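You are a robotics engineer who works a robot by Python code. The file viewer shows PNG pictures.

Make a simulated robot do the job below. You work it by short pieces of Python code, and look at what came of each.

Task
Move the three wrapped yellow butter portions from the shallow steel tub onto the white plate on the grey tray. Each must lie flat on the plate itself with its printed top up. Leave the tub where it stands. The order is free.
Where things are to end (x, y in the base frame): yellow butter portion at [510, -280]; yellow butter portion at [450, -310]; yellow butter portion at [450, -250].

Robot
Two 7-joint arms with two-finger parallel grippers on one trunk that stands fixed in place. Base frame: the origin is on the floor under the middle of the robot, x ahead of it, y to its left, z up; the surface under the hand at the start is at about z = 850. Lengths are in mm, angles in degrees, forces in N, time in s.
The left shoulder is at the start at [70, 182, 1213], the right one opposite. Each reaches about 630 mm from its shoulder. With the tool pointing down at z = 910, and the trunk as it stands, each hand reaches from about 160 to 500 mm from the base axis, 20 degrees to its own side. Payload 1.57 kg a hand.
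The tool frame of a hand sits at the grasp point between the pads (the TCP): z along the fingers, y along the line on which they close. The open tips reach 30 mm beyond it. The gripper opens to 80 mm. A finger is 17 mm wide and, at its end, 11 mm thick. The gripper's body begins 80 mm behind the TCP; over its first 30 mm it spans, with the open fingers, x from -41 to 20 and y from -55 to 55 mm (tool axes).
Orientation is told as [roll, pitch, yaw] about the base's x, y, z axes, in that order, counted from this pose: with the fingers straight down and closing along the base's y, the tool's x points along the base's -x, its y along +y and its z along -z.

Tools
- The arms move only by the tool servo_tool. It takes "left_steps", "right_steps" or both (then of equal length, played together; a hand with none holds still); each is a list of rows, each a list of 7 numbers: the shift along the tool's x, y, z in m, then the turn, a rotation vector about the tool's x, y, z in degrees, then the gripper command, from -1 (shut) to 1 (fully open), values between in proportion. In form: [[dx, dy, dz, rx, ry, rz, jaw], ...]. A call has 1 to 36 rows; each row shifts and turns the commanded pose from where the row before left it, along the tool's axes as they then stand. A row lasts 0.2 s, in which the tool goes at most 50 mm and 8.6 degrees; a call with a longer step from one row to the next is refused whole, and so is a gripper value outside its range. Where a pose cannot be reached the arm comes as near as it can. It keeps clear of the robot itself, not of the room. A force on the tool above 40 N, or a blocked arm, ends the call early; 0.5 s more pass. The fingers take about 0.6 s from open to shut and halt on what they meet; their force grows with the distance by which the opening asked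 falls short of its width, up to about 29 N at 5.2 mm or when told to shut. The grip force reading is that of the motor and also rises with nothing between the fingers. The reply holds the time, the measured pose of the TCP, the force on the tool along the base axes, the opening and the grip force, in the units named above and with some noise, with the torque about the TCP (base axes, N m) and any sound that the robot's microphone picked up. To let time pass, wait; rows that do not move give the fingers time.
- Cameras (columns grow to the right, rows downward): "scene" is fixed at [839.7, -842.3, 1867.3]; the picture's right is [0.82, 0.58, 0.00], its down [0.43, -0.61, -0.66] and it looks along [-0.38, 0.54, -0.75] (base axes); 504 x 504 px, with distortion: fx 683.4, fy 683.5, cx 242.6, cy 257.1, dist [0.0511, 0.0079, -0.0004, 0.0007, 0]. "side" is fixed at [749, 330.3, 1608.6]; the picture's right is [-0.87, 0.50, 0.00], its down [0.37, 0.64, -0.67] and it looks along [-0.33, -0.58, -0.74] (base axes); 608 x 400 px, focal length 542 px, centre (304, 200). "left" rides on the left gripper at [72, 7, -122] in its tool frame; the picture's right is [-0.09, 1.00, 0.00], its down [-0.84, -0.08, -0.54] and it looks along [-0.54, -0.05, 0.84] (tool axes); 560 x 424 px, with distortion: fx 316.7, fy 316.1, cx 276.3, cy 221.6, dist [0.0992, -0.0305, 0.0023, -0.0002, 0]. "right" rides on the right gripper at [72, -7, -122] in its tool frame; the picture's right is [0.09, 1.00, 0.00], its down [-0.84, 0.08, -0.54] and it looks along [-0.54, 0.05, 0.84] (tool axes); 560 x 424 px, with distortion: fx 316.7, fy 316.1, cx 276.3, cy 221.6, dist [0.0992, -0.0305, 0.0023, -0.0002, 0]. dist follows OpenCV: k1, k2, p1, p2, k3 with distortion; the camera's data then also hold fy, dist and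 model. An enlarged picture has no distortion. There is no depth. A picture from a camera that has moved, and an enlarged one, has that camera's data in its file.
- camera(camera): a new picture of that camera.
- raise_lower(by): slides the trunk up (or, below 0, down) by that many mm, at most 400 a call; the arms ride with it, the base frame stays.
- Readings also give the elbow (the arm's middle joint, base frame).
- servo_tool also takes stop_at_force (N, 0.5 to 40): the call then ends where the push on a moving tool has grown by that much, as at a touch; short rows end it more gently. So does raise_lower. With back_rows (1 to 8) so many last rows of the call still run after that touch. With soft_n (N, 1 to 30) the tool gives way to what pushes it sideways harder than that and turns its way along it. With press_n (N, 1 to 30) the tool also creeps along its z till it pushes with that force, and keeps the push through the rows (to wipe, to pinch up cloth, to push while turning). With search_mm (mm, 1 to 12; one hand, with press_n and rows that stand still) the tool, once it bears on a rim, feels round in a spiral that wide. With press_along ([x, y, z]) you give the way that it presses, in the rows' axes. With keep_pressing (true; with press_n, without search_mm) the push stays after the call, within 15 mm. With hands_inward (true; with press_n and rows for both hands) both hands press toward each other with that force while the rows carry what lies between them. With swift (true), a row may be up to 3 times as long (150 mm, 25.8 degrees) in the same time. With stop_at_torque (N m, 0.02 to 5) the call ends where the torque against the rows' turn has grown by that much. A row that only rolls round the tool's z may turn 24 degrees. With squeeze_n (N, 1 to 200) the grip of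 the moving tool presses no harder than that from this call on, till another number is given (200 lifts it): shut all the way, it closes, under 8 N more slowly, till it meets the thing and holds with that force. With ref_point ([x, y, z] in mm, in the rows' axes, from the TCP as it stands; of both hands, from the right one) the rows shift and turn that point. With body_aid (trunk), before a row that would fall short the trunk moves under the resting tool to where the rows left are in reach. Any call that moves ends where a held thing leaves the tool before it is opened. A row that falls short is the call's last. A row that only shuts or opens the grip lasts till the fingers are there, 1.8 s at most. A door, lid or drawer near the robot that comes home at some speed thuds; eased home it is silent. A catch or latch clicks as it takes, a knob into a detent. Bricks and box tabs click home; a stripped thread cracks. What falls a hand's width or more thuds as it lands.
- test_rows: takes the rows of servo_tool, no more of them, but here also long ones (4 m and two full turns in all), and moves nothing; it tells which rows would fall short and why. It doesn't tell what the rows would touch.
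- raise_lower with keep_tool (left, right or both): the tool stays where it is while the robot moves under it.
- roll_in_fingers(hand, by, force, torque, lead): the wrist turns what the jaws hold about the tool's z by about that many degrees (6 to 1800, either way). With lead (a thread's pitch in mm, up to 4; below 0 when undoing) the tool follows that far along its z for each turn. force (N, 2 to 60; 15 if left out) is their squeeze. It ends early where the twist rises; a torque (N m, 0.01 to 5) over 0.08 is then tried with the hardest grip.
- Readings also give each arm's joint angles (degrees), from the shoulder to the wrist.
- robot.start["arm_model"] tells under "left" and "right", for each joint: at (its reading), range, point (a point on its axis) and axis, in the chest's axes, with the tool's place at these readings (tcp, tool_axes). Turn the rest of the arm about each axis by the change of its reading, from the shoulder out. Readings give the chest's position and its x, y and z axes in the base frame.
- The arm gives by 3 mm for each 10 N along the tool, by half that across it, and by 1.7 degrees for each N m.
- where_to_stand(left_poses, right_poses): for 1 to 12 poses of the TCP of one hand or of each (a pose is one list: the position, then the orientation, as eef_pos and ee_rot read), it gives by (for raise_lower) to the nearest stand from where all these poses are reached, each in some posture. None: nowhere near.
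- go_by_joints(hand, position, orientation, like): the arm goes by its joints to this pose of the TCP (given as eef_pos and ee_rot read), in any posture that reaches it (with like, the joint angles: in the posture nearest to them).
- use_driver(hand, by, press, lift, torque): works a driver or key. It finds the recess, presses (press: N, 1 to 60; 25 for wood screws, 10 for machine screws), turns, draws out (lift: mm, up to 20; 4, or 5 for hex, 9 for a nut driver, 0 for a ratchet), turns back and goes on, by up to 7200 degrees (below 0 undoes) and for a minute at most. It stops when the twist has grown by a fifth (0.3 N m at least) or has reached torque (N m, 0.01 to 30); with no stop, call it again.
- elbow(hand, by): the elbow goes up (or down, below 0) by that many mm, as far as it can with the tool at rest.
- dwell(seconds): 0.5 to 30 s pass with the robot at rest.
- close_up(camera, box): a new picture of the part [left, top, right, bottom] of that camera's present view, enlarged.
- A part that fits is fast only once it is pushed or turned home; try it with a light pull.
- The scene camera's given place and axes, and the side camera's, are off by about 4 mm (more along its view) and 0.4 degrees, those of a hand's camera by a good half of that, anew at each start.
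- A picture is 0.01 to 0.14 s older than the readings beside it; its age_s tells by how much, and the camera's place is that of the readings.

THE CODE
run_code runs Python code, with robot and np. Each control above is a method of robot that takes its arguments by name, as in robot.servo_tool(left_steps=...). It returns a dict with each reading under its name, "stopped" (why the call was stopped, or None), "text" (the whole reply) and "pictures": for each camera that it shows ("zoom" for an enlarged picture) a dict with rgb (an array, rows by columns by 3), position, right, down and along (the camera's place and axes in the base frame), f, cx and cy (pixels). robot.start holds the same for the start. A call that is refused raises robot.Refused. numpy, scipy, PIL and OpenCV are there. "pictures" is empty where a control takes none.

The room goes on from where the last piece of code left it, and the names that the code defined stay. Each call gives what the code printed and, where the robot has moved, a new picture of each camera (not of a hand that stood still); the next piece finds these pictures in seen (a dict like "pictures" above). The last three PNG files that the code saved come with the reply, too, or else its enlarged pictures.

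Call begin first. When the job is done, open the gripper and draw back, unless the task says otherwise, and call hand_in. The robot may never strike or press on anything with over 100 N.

Request:
begin()

```text
The code runs in /workdir/runs/start0.
t: 0.0
left_eef_pos: [435.4, 74.7, 1110.9]
left_ee_rot: [0.1, 0.1, 0.1]
left_ft_force: [0.2, 0.8, -0.8]
left_moment: [0.01, 0.0, 0.0]
left_grip_width: 80.1
left_gripper_force: 0.1
left_joint angles: [95.5, 8.5, -64.9, 55.8, 79.5, -114.4, 46.3]
left_elbow: [289.0, 193.9, 1242.2]
right_eef_pos: [389.6, -257.8, 1165.6]
right_ee_rot: [0.1, 0.0, 0.1]
right_ft_force: [-0.2, -0.2, -0.4]
right_moment: [-0.02, 0.02, 0.02]
right_grip_width: 80.1
right_gripper_force: 0.1
right_joint angles: [116.1, 47.0, -87.5, 73.8, -78.0, 115.3, -150.0]
right_elbow: [217.4, -328.1, 1287.7]
trunk travel left (down, up): [-850.0, 90.0]
chest position: [3.9, -2.2, 1212.5]
chest axes: [[1.0, -0.0002, -0.0033], [0.0002, 1.0, 0.001], [0.0033, -0.001, 1.0]]
at 0 s; pictures: scene, right, left, side
```

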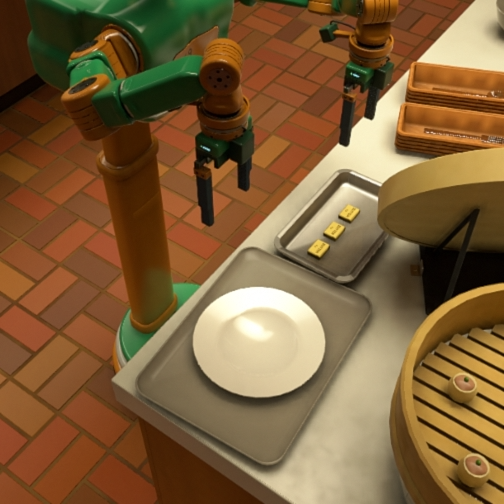

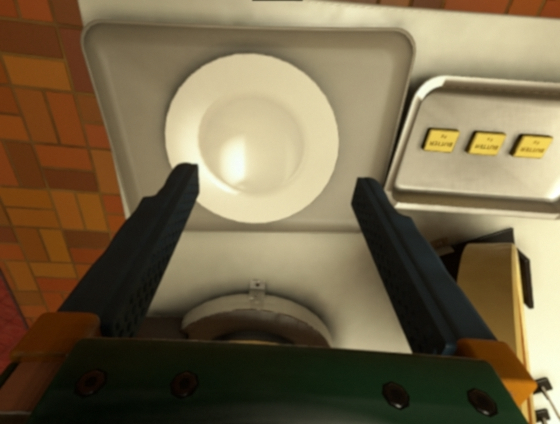

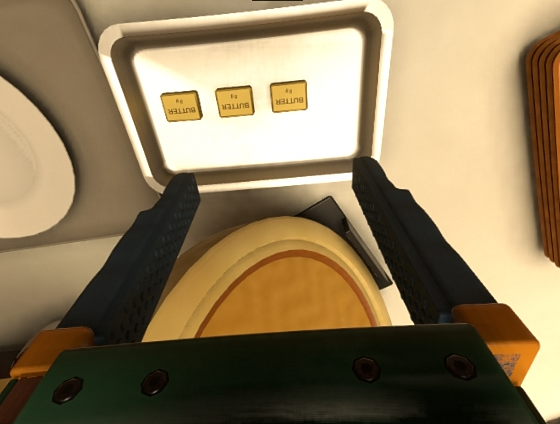

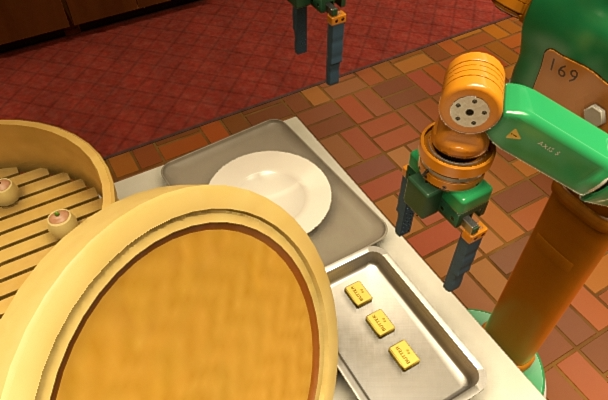

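```python
import numpy as np, cv2
from PIL import Image
S=robot.start
print(S.keys())
for k,v in S['pictures'].items():
    print(k,{a:(b if a!='rgb' else b.shape) for a,b in v.items()})
print(S['arm_model'])
z1=robot.close_up(camera='left',box=[140,50,340,150])
z2=robot.close_up(camera='scene',box=[260,160,400,300])
z3=robot.close_up(camera='side',box=[310,240,490,400])
for z in (z1,z2,z3):
    print({a:(b if a!='rgb' else b.shape) for a,b in z['pictures']['zoom'].items()})
```

```text
dict_keys(['stopped', 'text', 't', 'left_eef_pos', 'left_ee_rot', 'left_ft_force', 'left_moment', 'left_grip_width', 'left_gripper_force', 'left_joint angles', 'left_elbow', 'right_eef_pos', 'right_ee_rot', 'right_ft_force', 'right_moment', 'right_grip_width', 'right_gripper_force', 'right_joint angles', 'right_elbow', 'trunk travel left (down, up)', 'chest position', 'chest axes', 'pictures', 'arm_model'])
scene {'position': array([ 839.7, -842.3, 1867.3]), 'right': array([0.8159, 0.5781, 0.    ]), 'down': array([ 0.4334, -0.6117, -0.6618]), 'along': array([-0.3826,  0.54  , -0.7497]), 'f': 683.4, 'cx': 242.6, 'cy': 257.1, 'fy': 683.5, 'dist': array([ 0.0511,  0.0079, -0.0004,  0.0007,  0.    ]), 'model': 'radial', 'age_s': 0.098, 'rgb': (504, 504, 3)}
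right {'position': array([ 315.8, -264.3, 1287.1]), 'right': array([-0.0917,  0.9958,  0.0017]), 'down': array([0.8374, 0.0762, 0.5412]), 'along': array([ 0.5388,  0.0511, -0.8409]), 'f': 316.7, 'cx': 276.3, 'cy': 221.6, 'fy': 316.1, 'dist': array([ 0.0992, -0.0305,  0.0023, -0.0002,  0.    ]), 'model': 'radial', 'age_s': 0.108, 'rgb': (424, 560, 3)}
left {'position': array([ 363.8,   81.1, 1233.6]), 'right': array([ 9.120e-02,  9.959e-01, -1.000e-04]), 'down': array([ 0.8378, -0.0767,  0.5407]), 'along': array([ 0.5384, -0.0494, -0.8413]), 'f': 316.7, 'cx': 276.3, 'cy': 221.6, 'fy': 316.1, 'dist': array([ 0.0992, -0.0305,  0.0023, -0.0002,  0.    ]), 'model': 'radial', 'age_s': 0.115, 'rgb': (424, 560, 3)}
side {'position': array([ 749. ,  330.3, 1608.6]), 'right': array([-0.8661,  0.4999,  0.    ]), 'down': array([ 0.3722,  0.6448, -0.6676]), 'along': array([-0.3337, -0.5781, -0.7446]), 'f': 542.2, 'cx': 304.0, 'cy': 200.0, 'age_s': 0.107, 'rgb': (400, 608, 3)}
{'left': {'at': [95.54, 8.55, -64.93, 55.79, 79.49, -114.37, 46.26], 'range': [[-66.0, 170.0], [-23.0, 147.0], [-147.0, 147.0], [2.0, 144.0], [-164.0, 164.0], [-115.0, 115.0], [-172.0, 172.0]], 'point': [[66.0, 131.0, -0.1], [66.0, 183.3, -0.2], [130.5, 193.0, 6.3], [283.0, 195.7, 31.1], [340.6, 167.4, 54.3], [426.8, 77.3, 111.3], [427.1, 77.3, 56.3]], 'axis': [[0.0, -1.0, 0.001], [-0.0998, 0.001, 0.995], [-0.984, -0.1487, -0.0986], [0.1531, -0.4199, -0.8945], [-0.629, 0.6568, -0.416], [-0.7215, -0.6924, -0.0023], [-0.0042, 0.0011, 1.0]], 'slides': [False, False, False, False, False, False, False], 'tcp': [427.7, 77.1, -98.7], 'tool_axes': [[-1.0, -0.0013, -0.0042], [-0.0013, 1.0, -0.0011], [0.0042, -0.0011, -1.0]]}, 'right': {'at': [116.15, 46.98, -87.55, 73.84, -78.02, 115.32, -150.03], 'range': [[-66.0, 170.0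], [-23.0, 147.0], [-147.0, 147.0], [2.0, 144.0], [-164.0, 164.0], [-115.0, 115.0], [-172.0, 172.0]], 'point': [[66.0, -128.5, 0.2], [66.0, -180.8, 0.2], [106.1, -228.7, 20.1], [213.8, -325.1, 74.6], [273.4, -315.9, 106.7], [380.4, -254.0, 165.9], [380.7, -254.0, 110.9]], 'axis': [[0.0, -1.0, 0.001], [0.4436, -0.0009, -0.8962], [0.6115, -0.7307, 0.3034], [-0.4713, -0.0283, 0.8815], [0.7807, 0.4518, 0.4318], [-0.4994, 0.8664, -0.0037], [0.0058, -0.0009, -1.0]], 'slides': [False, False, False, False, False, False, False], 'tcp': [381.6, -254.2, -44.1], 'tool_axes': [[-1.0, 0.0002, -0.0058], [0.0002, 1.0, -0.0009], [0.0058, -0.0009, -1.0]]}}
{'position': array([ 363.8,   81.1, 1233.6]), 'right': array([ 9.120e-02,  9.959e-01, -1.000e-04]), 'down': array([ 0.8378, -0.0767,  0.5407]), 'along': array([ 0.5384, -0.0494, -0.8413]), 'f': 901.1, 'cx': 380.0, 'cy': 549.2, 'age_s': 0.115, 'rgb': (420, 560, 3)}
{'position': array([ 839.7, -842.3, 1867.3]), 'right': array([0.8159, 0.5781, 0.    ]), 'down': array([ 0.4334, -0.6117, -0.6618]), 'along': array([-0.3826,  0.54  , -0.7497]), 'f': 2463.7, 'cx': -62.1, 'cy': 349.3, 'age_s': 0.098, 'rgb': (504, 504, 3)}
{'position': array([ 749. ,  330.3, 1608.6]), 'right': array([-0.8661,  0.4999,  0.    ]), 'down': array([ 0.3722,  0.6448, -0.6676]), 'along': array([-0.3337, -0.5781, -0.7446]), 'f': 1355.5, 'cx': 64.0, 'cy': -100.0, 'age_s': 0.107, 'rgb': (400, 608, 3)}
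at 0 s; pictures: 002_zoom.png, 003_zoom.png, 004_zoom.png
```

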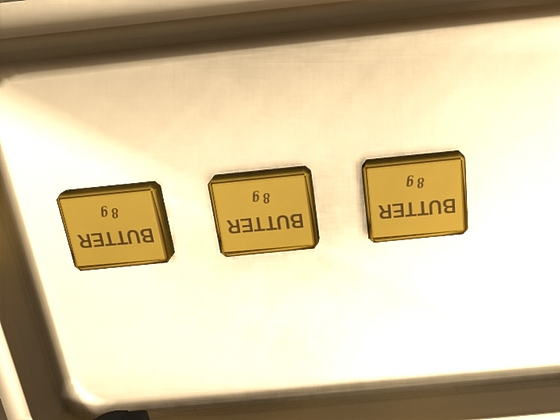

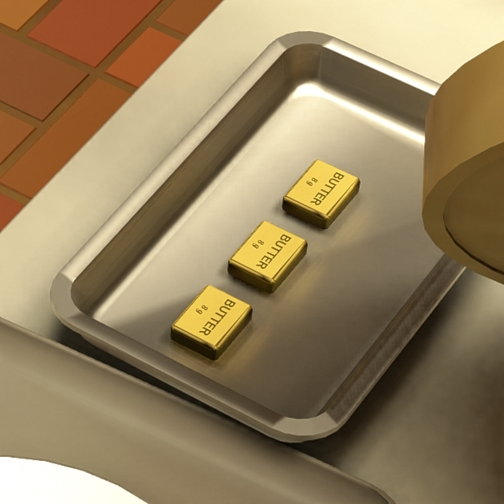

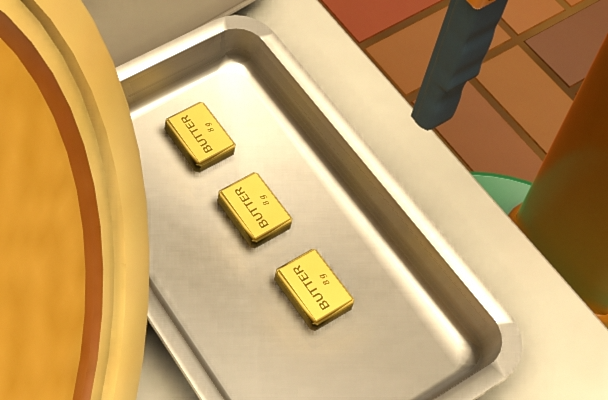

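```python
from scipy.spatial.transform import Rotation as Rot
def ray(c,u,v):
    fx=c['f']; fy=c.get('fy',fx)
    if 'dist' in c:
        K=np.array([[fx,0,c['cx']],[0,fy,c['cy']],[0,0,1]])
        x,y=cv2.undistortPoints(np.array([[[u,v]]],float),K,np.array(c['dist']))[0,0]
    else:
        x=(u-c['cx'])/fx; y=(v-c['cy'])/fy
    d=x*np.array(c['right'])+y*np.array(c['down'])+np.array(c['along'])
    return np.array(c['position']),d/np.linalg.norm(d)
def onz(c,u,v,z):
    o,d=ray(c,u,v); return o+d*(z-o[2])/d[2]
def tri(*obs):
    A=np.zeros((3,3)); b=np.zeros(3); rs=[]
    for c,u,v in obs:
        o,d=ray(c,u,v); M=np.eye(3)-np.outer(d,d); A+=M; b+=M@o; rs.append((o,M))
    p=np.linalg.solve(A,b)
    return p.round(1),[round(float(np.linalg.norm(M@(p-o))),1) for o,M in rs]
def proj(c,p):
    q=np.array(p,float)-np.array(c['position'])
    x=q@c['right'];y=q@c['down'];z=q@c['along']
    x/=z;y/=z
    if 'dist' in c:
        k1,k2,p1,p2,k3=c['dist']; r2=x*x+y*y; f=1+k1*r2+k2*r2*r2+k3*r2**3
        x,y=x*f+2*p1*x*y+p2*(r2+2*x*x), y*f+p1*(r2+2*y*y)+2*p2*x*y
    return np.array([c['f']*x+c['cx'],c.get('fy',c['f'])*y+c['cy']])
L=z1['pictures']['zoom'];SC=z2['pictures']['zoom'];SD=z3['pictures']['zoom'];P=S['pictures']
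print(tri((L,113,229),(SC,211,317),(SD,200,129),(P['right'],441,140)))
print(tri((L,263,214),(SC,267,252),(SD,255,203),(P['right'],486,144)))
print(tri((L,415,200),(SC,321,188),(SD,315,283),(P['right'],532,147)))
for pts in [[(58,197),(155,189),(167,263),(76,270)],[(209,180),(310,173),(317,248),(220,256)],[(363,164),(464,157),(466,233),(372,242)]]:
    print([onz(L,*p,862).round(1) for p in pts])
print('plate',tri((P['scene'],259,340),(P['right'],252,133),(P['side'],270,195)))
for p in [(165,130),(339,135),(250,53),(255,222)]:
    print(onz(P['right'],*p,875).round())
z4=robot.close_up(camera='scene',box=[170,260,350,440])
z5=robot.close_up(camera='right',box=[140,30,360,240])
z6=robot.close_up(camera='scene',box=[330,120,504,330])
```

```text
(array([439.4, -29.5, 871.9]), [1.0, 7.5, 2.1, 6.8])
(array([439.8,  30.2, 871.4]), [1.8, 7.9, 1.8, 6.6])
(array([439.8,  90. , 871.4]), [2.6, 9.0, 1.9, 7.1])
[array([426.8, -51.4, 862. ]), array([427.3, -12.9, 862. ]), array([455.8, -14.4, 862. ]), array([455.2, -52.1, 862. ])]
[array([426. ,   8.7, 862. ]), array([427. ,  48.1, 862. ]), array([455.4,  47.1, 862. ]), array([455. ,   7.6, 862. ])]
[array([425.7,  68.8, 862. ]), array([426.7, 107.6, 862. ]), array([455. , 107.3, 862. ]), array([455.1,  69.5, 862. ])]
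plate (array([ 461.2, -278.3,  872.1]), [12.4, 15.0, 7.5])
[ 453. -394.  875.]
[ 438. -170.  875.]
[ 356. -290.  875.]
[ 584. -272.  875.]
at 0 s; pictures: 005_zoom.png, 006_zoom.png, 007_zoom.png
```

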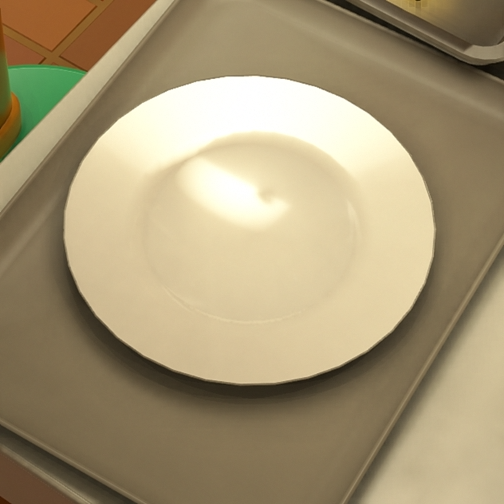

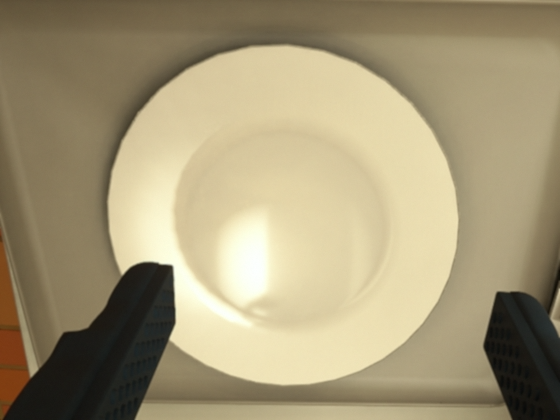

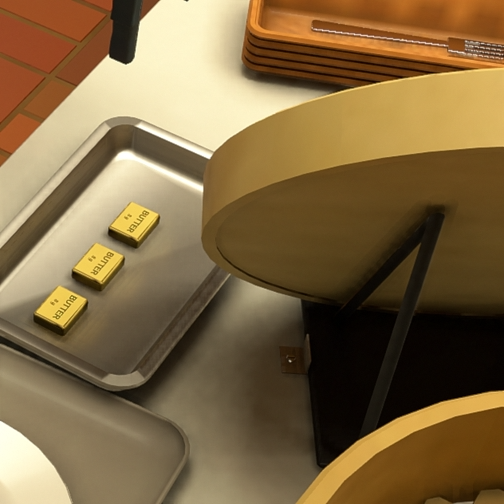

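```python
R0=np.diag([-1.,1,-1])
def Rof(rpy): return Rot.from_euler('xyz',rpy,degrees=True).as_matrix()@R0
def rpyof(R): return Rot.from_matrix(R@R0.T).as_euler('xyz',degrees=True)
def tcp_from_tip(tip,rpy): return np.array(tip,float)-30*Rof(rpy)[:,2]
for pitch in (0,-10,-15,-20,-25,-30):
    out=[]
    for tip in [(440,-30,862),(440,30,862),(440,90,862),(510,-280,865),(450,-310,865),(450,-250,865)]:
        rpy=[0,pitch,0]
        try:
            r=robot.where_to_stand(right_poses=[list(tcp_from_tip(tip,rpy))+rpy])
            out.append(r['text'][:70].replace('\n',' '))
        except Exception as e: out.append(str(e))
    print(pitch,out)
# lid: look at epipolar geometry
for z in (950,1000,1050,1100,1150):
    print(z,[onz(P['left'],*p,z).round() for p in [(295,216),(230,232),(180,272),(360,250),(388,310)]], onz(P['scene'],378,205,z).round(), onz(P['side'],337,330,z).round(),onz(P['right'],465,243,z).round(),onz(P['right'],514,243,z).round())
for k in P: Image.fromarray(P[k]['rgb']).resize((P[k]['rgb'].shape[1]*2,P[k]['rgb'].shape[0]*2),Image.LANCZOS).save(f'big_{k}.png') if k!='right' else None
```

```text
0 ['by: -100.0', 'by: None', 'by: None', 'by: None', 'by: -100.0', 'by: -100.0']
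-10 ['by: -100.0', 'by: None', 'by: None', 'by: None', 'by: -100.0', 'by: -100.0']
-15 ['by: -100.0', 'by: -100.0', 'by: None', 'by: -100.0', 'by: -100.0', 'by: -100.0']
-20 ['by: -100.0', 'by: -100.0', 'by: -100.0', 'by: -100.0', 'by: -100.0', 'by: 0.0']
-25 ['by: 0.0', 'by: -100.0', 'by: -100.0', 'by: -100.0', 'by: 0.0', 'by: 0.0']
-30 ['by: 0.0', 'by: -100.0', 'by: -100.0', 'by: -100.0', 'by: 0.0', 'by: 0.0']
950 [array([540.,  85., 950.]), array([554.,  13., 950.]), array([605., -54., 950.]), array([592., 154., 950.]), array([691., 193., 950.])] [506.  77. 950.] [533.  44. 950.] [542.   0. 950.] [536.  59. 950.]
1000 [array([ 509.,   84., 1000.]), array([ 521.,   25., 1000.]), array([ 562.,  -30., 1000.]), array([ 551.,  141., 1000.]), array([ 633.,  174., 1000.])] [ 524.   27. 1000.] [ 549.   66. 1000.] [ 509.  -39. 1000.] [ 503.   11. 1000.]
1050 [array([ 478.,   83., 1050.]), array([ 487.,   37., 1050.]), array([ 520.,   -6., 1050.]), array([ 511.,  129., 1050.]), array([ 576.,  154., 1050.])] [ 542.  -23. 1050.] [ 566.   88. 1050.] [ 475.  -78. 1050.] [ 471.  -37. 1050.]
1100 [array([ 447.,   83., 1100.]), array([ 453.,   49., 1100.]), array([ 477.,   17., 1100.]), array([ 471.,  116., 1100.]), array([ 518.,  134., 1100.])] [ 561.  -74. 1100.] [ 582.  109. 1100.] [ 441. -117. 1100.] [ 438.  -85. 1100.]
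1150 [array([ 416.,   82., 1150.]), array([ 420.,   61., 1150.]), array([ 435.,   41., 1150.]), array([ 431.,  103., 1150.]), array([ 460.,  114., 1150.])] [ 579. -124. 1150.] [ 598.  131. 1150.] [ 408. -157. 1150.] [ 405. -133. 1150.]
at 0 s; pictures: scene, side, big_scene.png, big_left.png, big_side.png
```

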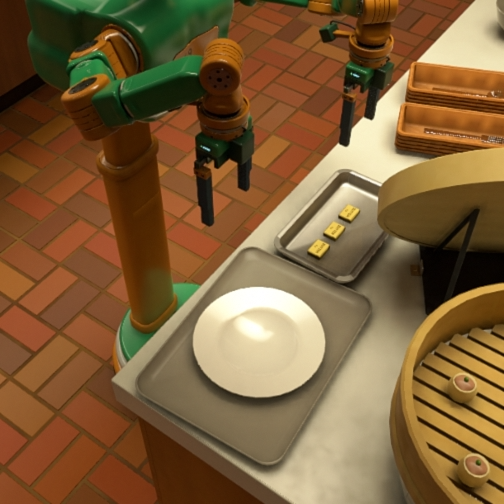

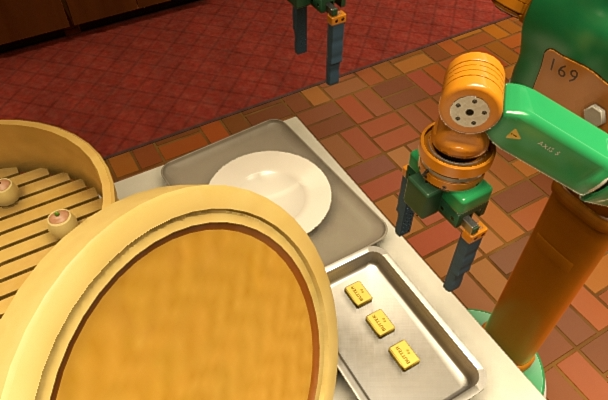

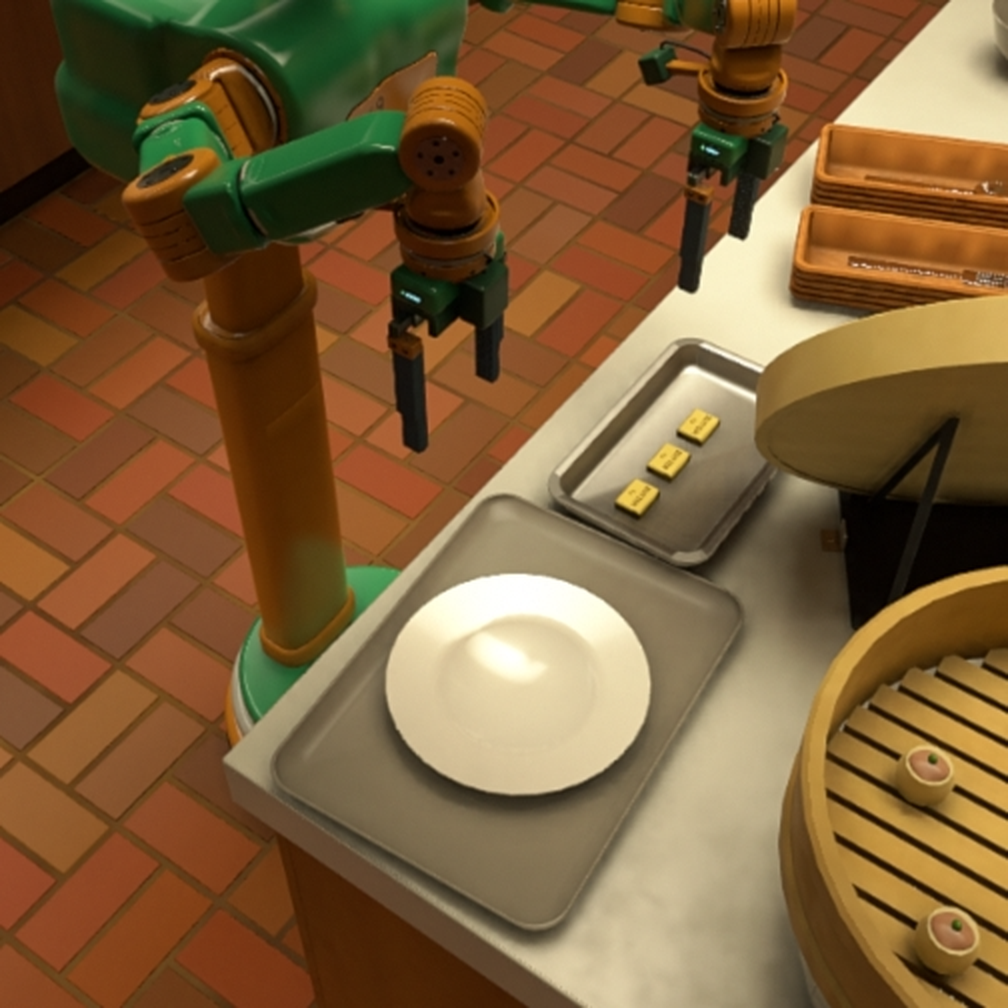

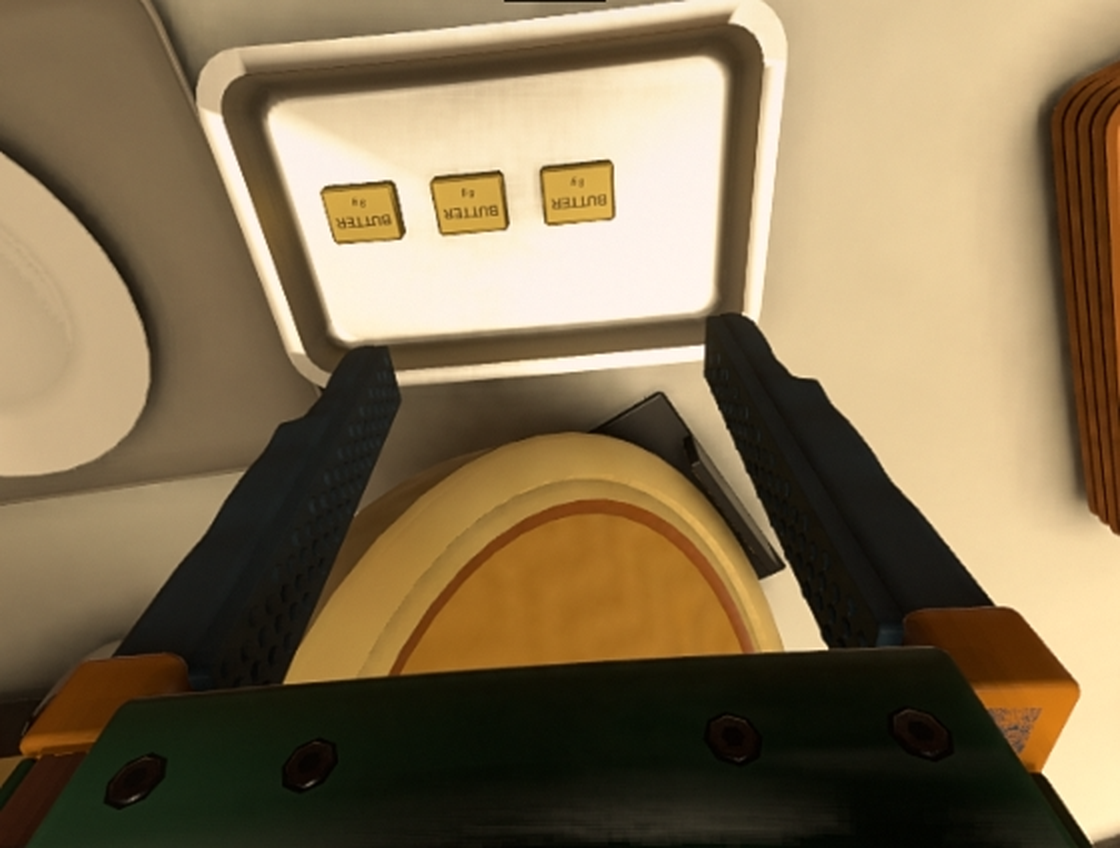

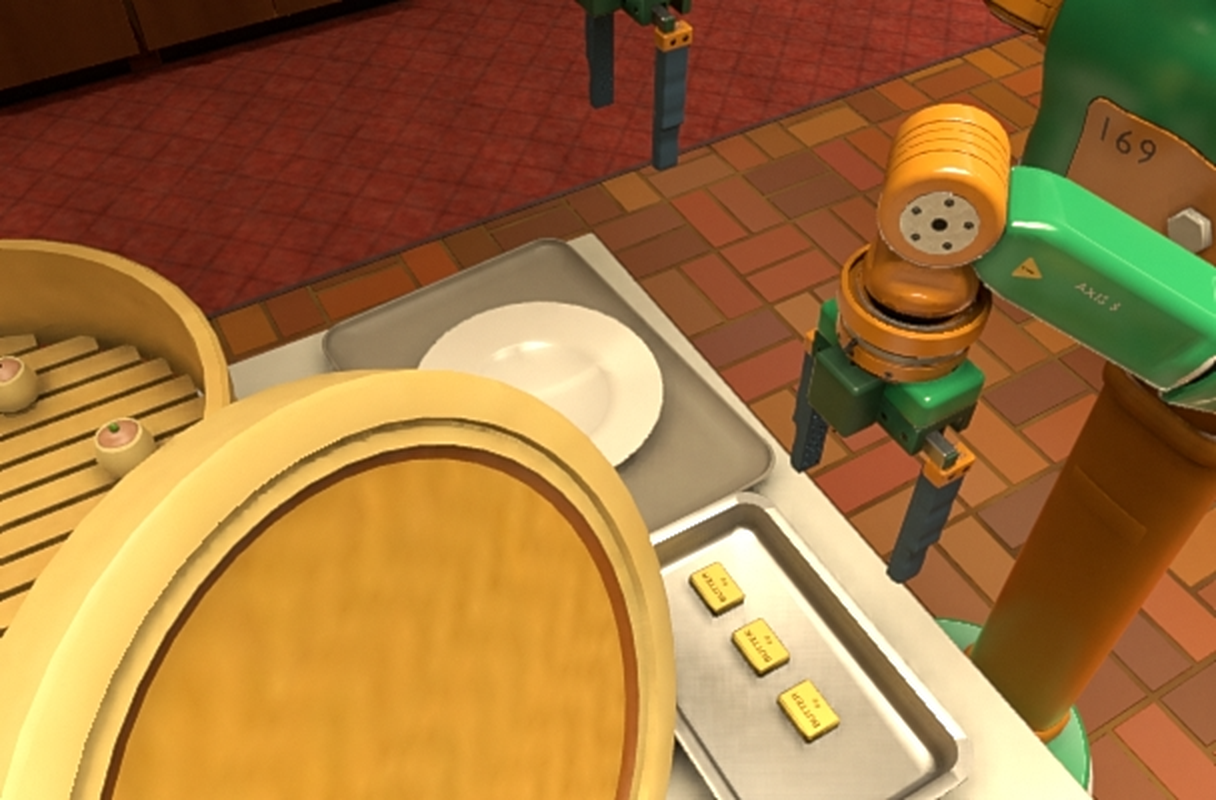

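```python
state={'r':S}
def upd(r):
    if 'right_eef_pos' in r: state['r']=r
    return r
def pose(h):
    r=state['r']; return np.array(r[h+'_eef_pos'],float),Rof(r[h+'_ee_rot'])
def mkrows(p,R,wps,jaw,step=25,astep=5):
    rows=[]
    for (pt,rpy) in wps:
        pt=np.array(pt,float); Rt=Rof(rpy)
        rv=Rot.from_matrix(R.T@Rt).as_rotvec(degrees=True)
        n=max(1,int(np.ceil(max(np.linalg.norm(pt-p)/step,np.linalg.norm(rv)/astep))))
        d=(pt-p)/n
        for i in range(n):
            rows.append([float(x) for x in list(R.T@d/1000)+list(rv/n)+[jaw]])
            R=R@Rot.from_rotvec(rv/n,degrees=True).as_matrix()
        p=pt
    return rows
def show(r,h):
    print('t',r.get('t'),'stop',r['stopped'],'pos',r[h+'_eef_pos'],'rot',r[h+'_ee_rot'],'F',r[h+'_ft_force'],'w',r[h+'_grip_width'],'gf',r[h+'_gripper_force'],'q',r[h+'_joint angles'],'elb',r[h+'_elbow'],'chest',r.get('chest position'))
    for l in r['text'].split('\n'):
        if not l.startswith(('left_','right_','t:','chest','trunk travel')): print('   |',l)
def move(h,wps,jaw,step=25,astep=5,hold=0,test=False,**kw):
    p,R=pose(h); rows=mkrows(p,R,wps,jaw,step,astep)+[[0,0,0,0,0,0,jaw]]*hold
    if test:
        r=robot.test_rows(**{h+'_steps':rows}); print(len(rows),r['text']); return r
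    r=upd(robot.servo_tool(**{h+'_steps':rows},**kw)); show(r,h); return r
move('left',[((370,120,1120),(0,0,0)),((270,340,1130),(0,0,30))],1,test=True)
```

```text
14 every row is in reach
at 0 s; pictures: scene, side
```

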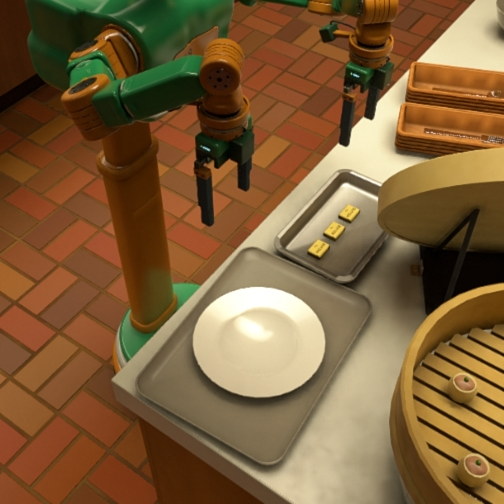

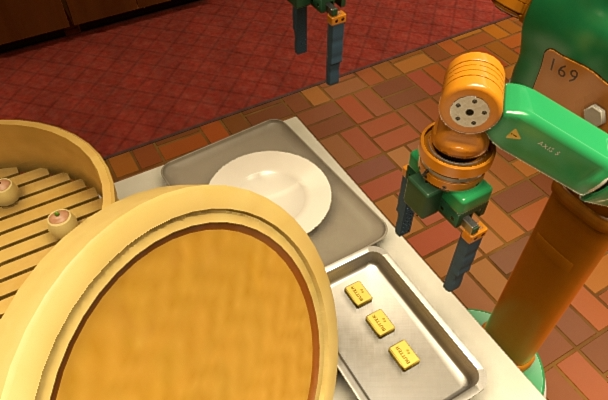

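```python
move('left',[((370,120,1120),(0,0,0)),((270,340,1130),(0,0,30))],1)
r=upd(robot.raise_lower(by=-100)); show(r,'left'); show(r,'right')
```

```text
t 4.2 stop None pos [268.5, 340.8, 1131.8] rot [-0.2, 0.1, 30.0] F [-0.1, 0.0, 0.0] w 80.1 gf 0.1 q [162.7, 84.3, -132.0, 108.2, 106.4, -116.7, 55.4] elb [97.3, 397.9, 1243.3] chest [3.3, 0.7, 1212.9]
   | left joints allow a turn about the tool's z of: [30.0, -110.0]
t 6.0 stop None pos [267.2, 340.3, 1033.4] rot [-0.2, 0.1, 30.0] F [0.3, 0.5, 0.0] w 80.1 gf 0.0 q [163.0, 83.9, -132.1, 108.1, 106.7, -116.7, 55.5] elb [95.4, 401.0, 1145.4] chest [1.5, 0.8, 1113.7]
t 6.0 stop None pos [387.8, -255.1, 1066.3] rot [0.1, 0.1, 0.1] F [0.6, 0.7, 0.8] w 80.1 gf 0.1 q [116.2, 46.6, -87.9, 73.1, -78.0, 115.2, -150.4] elb [221.3, -326.4, 1186.5] chest [1.5, 0.8, 1113.7]
at 6 s; pictures: scene, right, left, side
```

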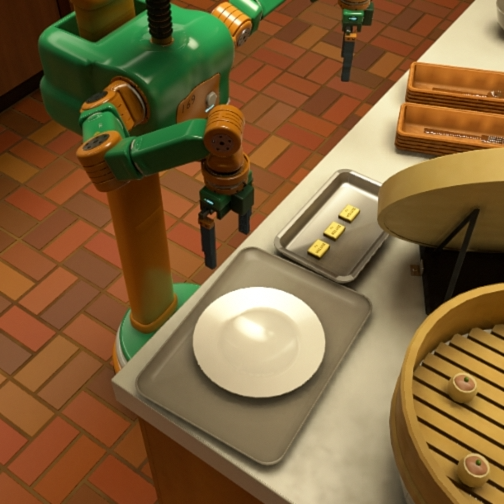

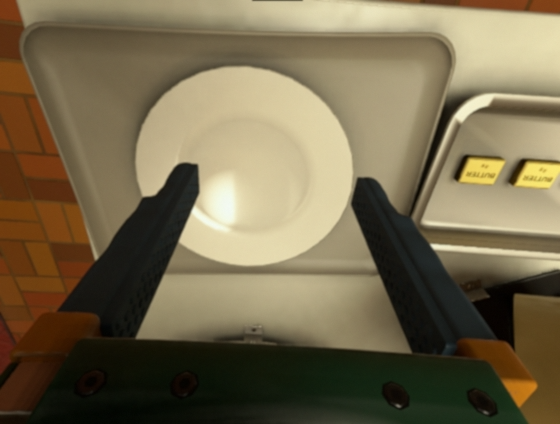

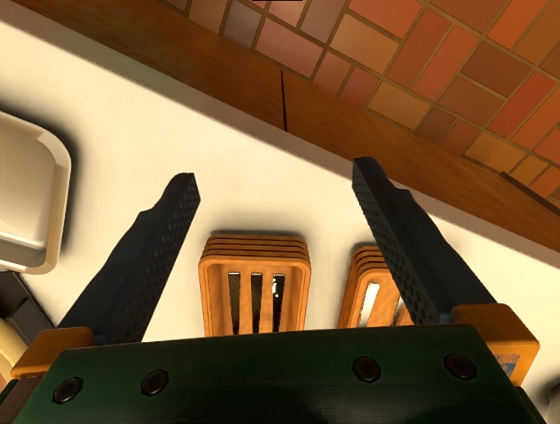

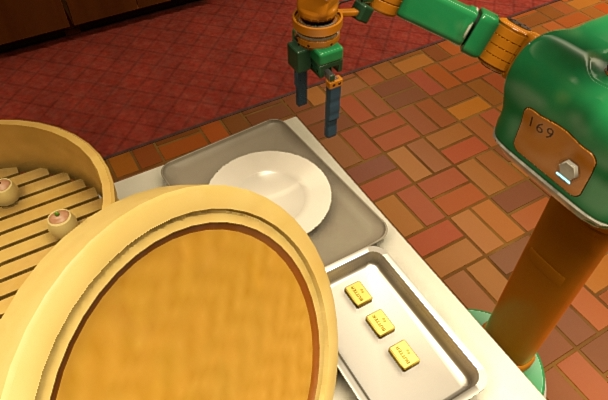

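```python
V0=dict(seen)
move('right',[((420,-280,965),(0,0,0))],1,test=True)
move('right',[((420,-280,965),(0,0,0))],1)
V1=robot.camera(camera='right')['pictures']['right']
Image.fromarray(V1['rgb']).resize((1120,848),Image.LANCZOS).save('a.png')
for pitch in (-15,-20,-25):
    rpy=(0,pitch,0)
    for tip in [(440,-30,855),(440,30,855),(440,90,855),(510,-280,860)]:
        t=tcp_from_tip(tip,rpy)
        print(pitch,tip,end=' ')
        move('right',[(t+[0,0,70],rpy),(t,rpy)],1,test=True)
```

```text
5 every row is in reach
t 8.1 stop None pos [420.7, -280.6, 963.3] rot [0.0, 0.1, 0.1] F [-0.2, -0.6, -0.7] w 80.1 gf 0.1 q [102.9, 49.9, -94.6, 71.7, -83.7, 97.6, -158.1] elb [224.7, -334.6, 1145.1] chest [1.7, 0.7, 1113.8]
   | right joints allow a turn about the tool's z of: [330.0, -10.0]
-15 (440, -30, 855) 14 every row is in reach
-15 (440, 30, 855) 16 every row is in reach
-15 (440, 90, 855) 18 every row is in reach
-15 (510, -280, 860) 7 every row is in reach
-20 (440, -30, 855) 14 every row is in reach
-20 (440, 30, 855) 16 every row is in reach
-20 (440, 90, 855) 18 every row is in reach
-20 (510, -280, 860) 8 every row is in reach
-25 (440, -30, 855) 14 every row is in reach
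-25 (440, 30, 855) 16 every row is in reach
-25 (440, 90, 855) 18 every row is in reach
-25 (510, -280, 860) 9 every row is in reach
at 8 s; pictures: scene, right, side, a.png
```

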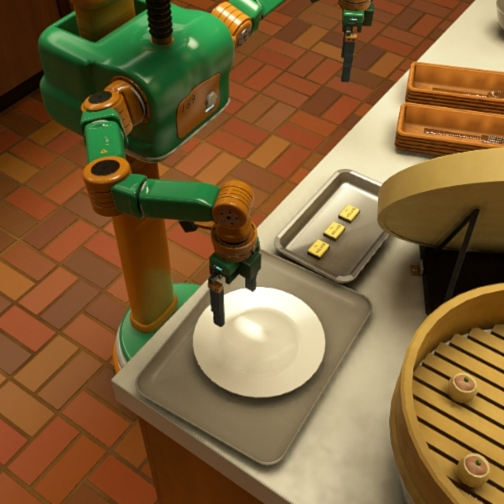

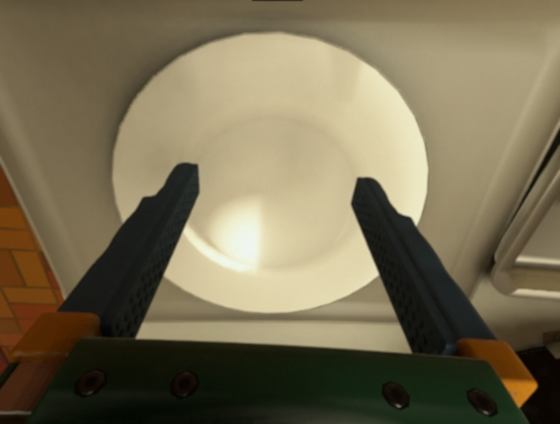

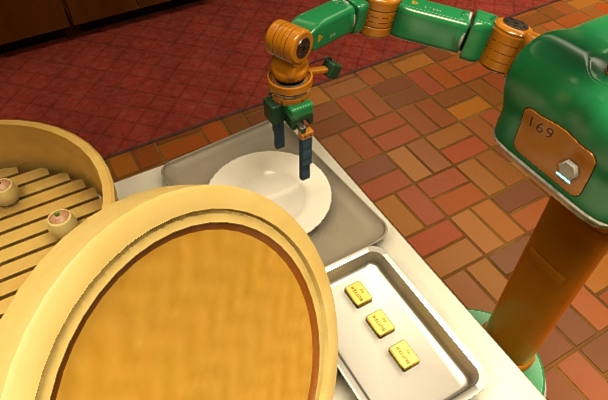

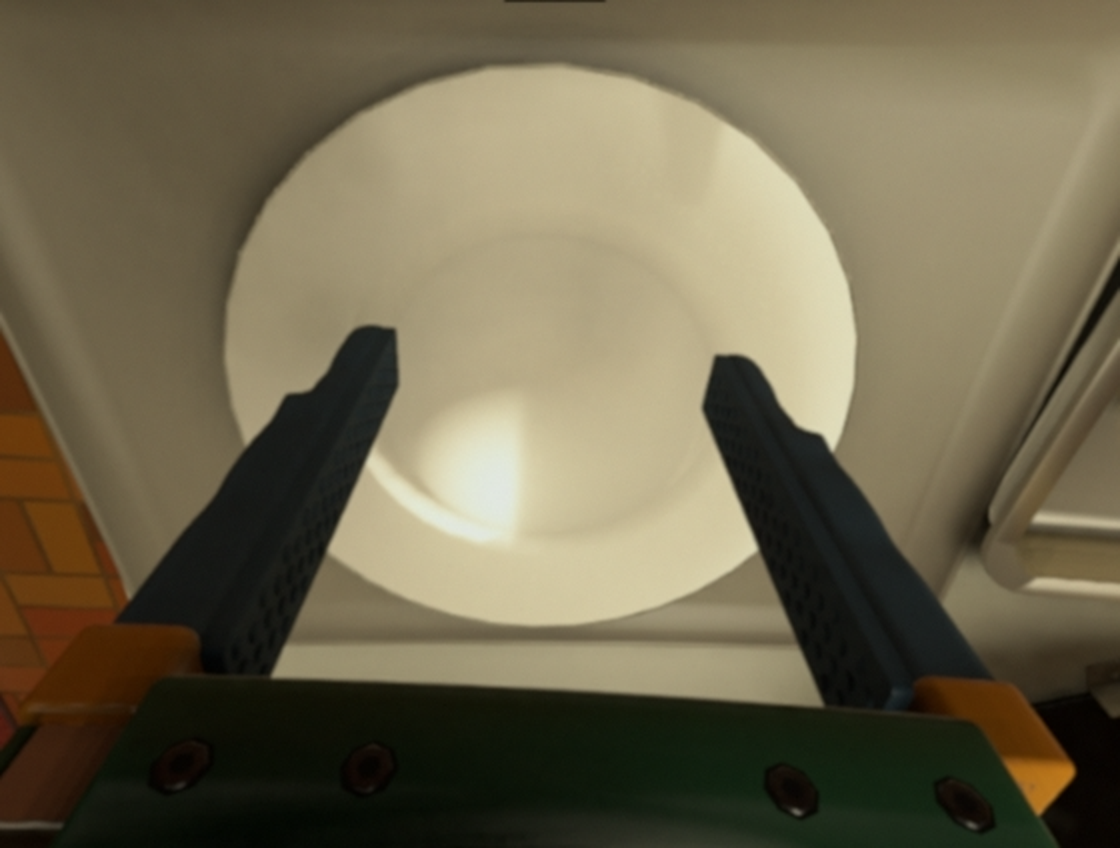

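```python
from scipy.optimize import least_squares
def fitc(c,pts,z):
    q=np.array([onz(c,u,v,z)[:2] for u,v in pts])
    f=lambda a:np.linalg.norm(q-a[:2],axis=1)-a[2]
    s=least_squares(f,[470,-280,100]); return s.x.round(1),np.std(s.fun).round(1)
rim1=[(u/2,v/2) for u,v in [(540,64),(400,92),(300,160),(240,255),(224,340),(243,440),(330,557),(430,610),(540,626),(660,605),(755,552),(838,445),(857,340),(835,250),(795,180),(715,110),(630,76)]]
rim0=[(280,44),(190,67),(130,125),(108,200),(120,270),(180,350),(285,385),(390,355),(445,280),(459,215),(440,140),(370,70)]
rimS=[(245,75),(140,102),(64,225),(100,320),(250,385),(380,340),(436,235),(400,145),(320,88)]
well1=[(u/2,v/2) for u,v in [(545,235),(470,245),(410,290),(620,250),(690,305),(690,460),(620,520),(540,538),(450,515),(385,455)]]
well0=[(285,130),(215,150),(175,205),(200,290),(280,325),(350,305),(390,235),(365,170)]
for z in (865,870,875,880,885,890):
    print(z,fitc(V1,rim1,z),fitc(z5['pictures']['zoom'],rim0,z),fitc(z4['pictures']['zoom'],rimS,z))
for z in (855,860,865,870):
    print('well',z,fitc(V1,well1,z),fitc(z5['pictures']['zoom'],well0,z))
g=cv2.cvtColor(V1['rgb'],cv2.COLOR_RGB2GRAY).astype(float)
h=cv2.GaussianBlur(g,(0,0),1.5)-cv2.GaussianBlur(g,(0,0),10)
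Image.fromarray(np.clip(128+h*14,0,255).astype(np.uint8)).resize((1120,848),Image.LANCZOS).save('a.png')
```

```text
865 (array([ 478.7, -278.9,  122.1]), np.float64(0.6)) (array([ 474.5, -281.4,  117.8]), np.float64(0.8)) (array([ 462.3, -260.2,  117.2]), np.float64(0.7))
870 (array([ 475.8, -279.1,  119.3]), np.float64(0.6)) (array([ 472.6, -281.2,  116.4]), np.float64(0.8)) (array([ 464.1, -263.1,  116.6]), np.float64(0.7))
875 (array([ 472.8, -279.3,  116.6]), np.float64(0.6)) (array([ 470.7, -281. ,  115. ]), np.float64(0.8)) (array([ 466., -266.,  116.]), np.float64(0.7))
880 (array([ 469.8, -279.4,  113.8]), np.float64(0.6)) (array([ 468.8, -280.8,  113.6]), np.float64(0.7)) (array([ 467.9, -268.9,  115.5]), np.float64(0.7))
885 (array([ 466.8, -279.6,  111.1]), np.float64(0.6)) (array([ 466.9, -280.6,  112.2]), np.float64(0.7)) (array([ 469.8, -271.8,  114.9]), np.float64(0.7))
890 (array([ 463.9, -279.8,  108.3]), np.float64(0.5)) (array([ 465.1, -280.4,  110.8]), np.float64(0.7)) (array([ 471.7, -274.7,  114.3]), np.float64(0.7))
well 855 (array([ 478.9, -279.2,   71.6]), np.float64(0.8)) (array([ 476. , -283.5,   72. ]), np.float64(1.9))
well 860 (array([ 476.1, -279.4,   70.1]), np.float64(0.7)) (array([ 474.1, -283.3,   71.1]), np.float64(1.9))
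well 865 (array([ 473.2, -279.6,   68.5]), np.float64(0.7)) (array([ 472.3, -283.1,   70.3]), np.float64(1.9))
well 870 (array([ 470.4, -279.7,   67. ]), np.float64(0.7)) (array([ 470.4, -282.9,   69.5]), np.float64(1.8))
at 8 s; pictures: a.png
```

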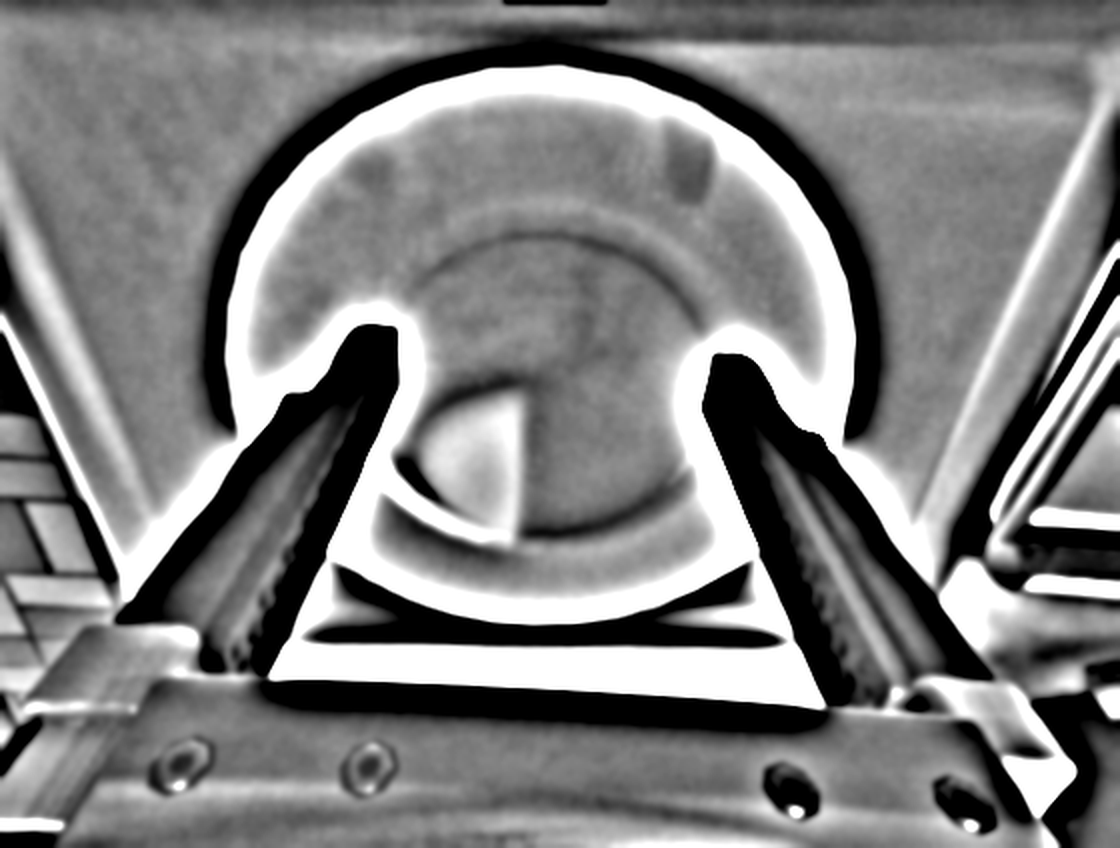

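```python
p,R=pose('right')
for q in [(8.5,-40,30),(-8.5,-40,30),(8.5,40,30),(-8.5,40,30)]:
    print(q,proj(V1,p+R@np.array(q)).round(1))
zf=robot.close_up(camera='right',box=[160,120,400,260])['pictures']['zoom']
print([proj(zf,p+R@np.array(q)).round(1) for q in [(8.5,-40,30),(-8.5,-40,30),(8.5,40,30),(-8.5,40,30)]])
Image.fromarray(zf['rgb']).save('f.png')
rpy=(0,-20,0)
move('right',[((405,-150,985),(0,-12,0)),((405,-30,975),rpy)],1,step=20)
V2=robot.camera(camera='right')['pictures']['right']
Image.fromarray(V2['rgb']).resize((1120,848),Image.LANCZOS).save('a.png')
```

```text
(8.5, -40, 30) [197.5 160.6]
(-8.5, -40, 30) [199.1 190.2]
(8.5, 40, 30) [352.  173.4]
(-8.5, 40, 30) [345.1 201.7]
[array([ 86.6, 140.4]), array([ 89.9, 210. ]), array([449.2, 170.4]), array([433.4, 236.9])]
t 11.5 stop None pos [407.1, -29.5, 976.8] rot [-0.2, -19.8, -0.2] F [-0.1, -0.7, -0.6] w 80.1 gf 0.1 q [106.5, 16.9, -94.3, 98.0, -94.1, 85.5, -98.4] elb [273.4, -224.1, 1174.2] chest [2.0, 1.2, 1114.1]
   | right joints allow a turn about the tool's z of: [270.0, -70.0]
at 12 s; pictures: scene, right, side, f.png, a.png
```

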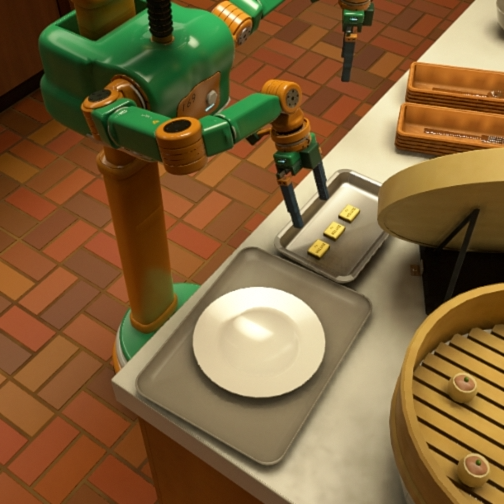

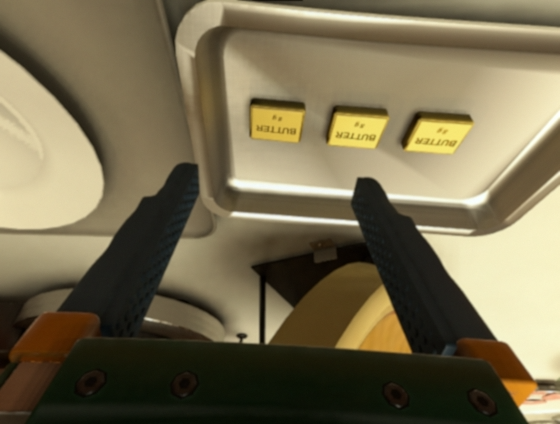

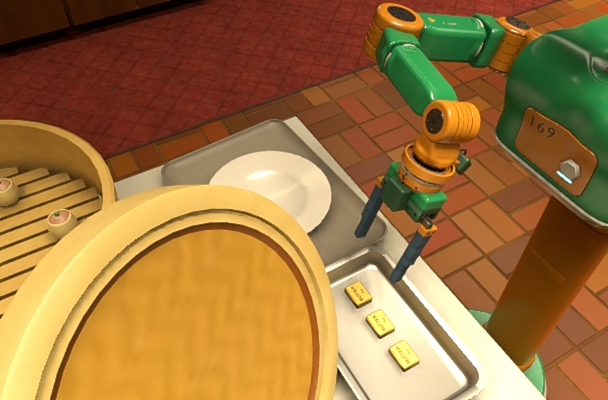

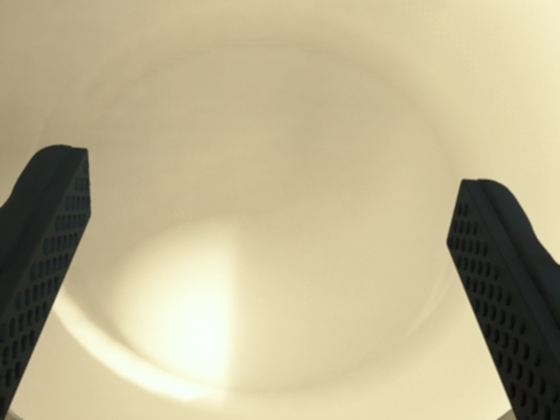

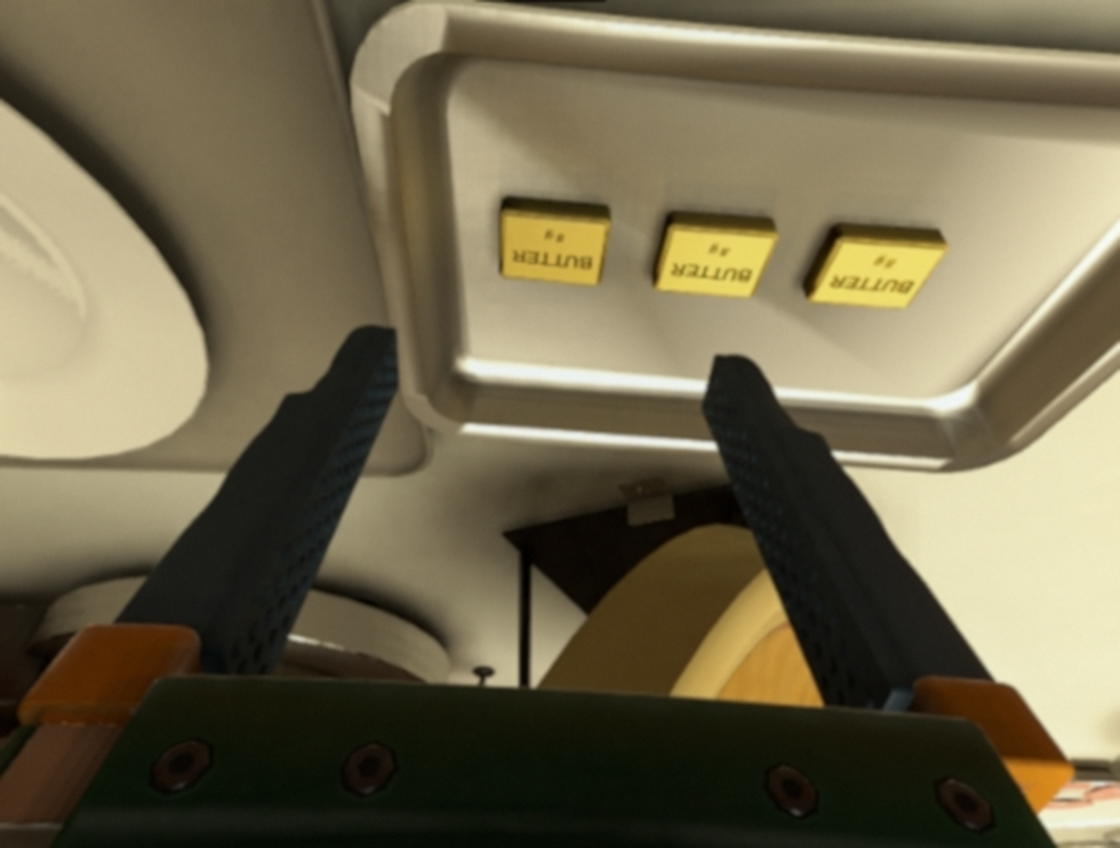

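```python
Za=robot.close_up(camera='right',box=[235,80,485,180])['pictures']['zoom']
Image.fromarray(Za['rgb']).resize((1120,840),Image.LANCZOS).save('a.png')
move('right',[((405,88,965),rpy)],0.25,step=20)
Zb=robot.close_up(camera='right',box=[50,60,330,200])['pictures']['zoom']
Image.fromarray(Zb['rgb']).resize((1120,840),Image.LANCZOS).save('b.png')
```

```text
t 13.3 stop None pos [403.8, 88.1, 963.5] rot [-0.2, -20.4, 0.1] F [-0.7, -0.3, -1.2] w 50.3 gf 0.1 q [103.9, -13.1, -94.5, 68.1, -95.1, 84.9, -98.3] elb [269.7, -110.7, 1161.4] chest [2.0, 2.7, 1113.6]
   | right joints allow a turn about the tool's z of: [270.0, -70.0]
at 13 s; pictures: scene, right, side, a.png, b.png
```

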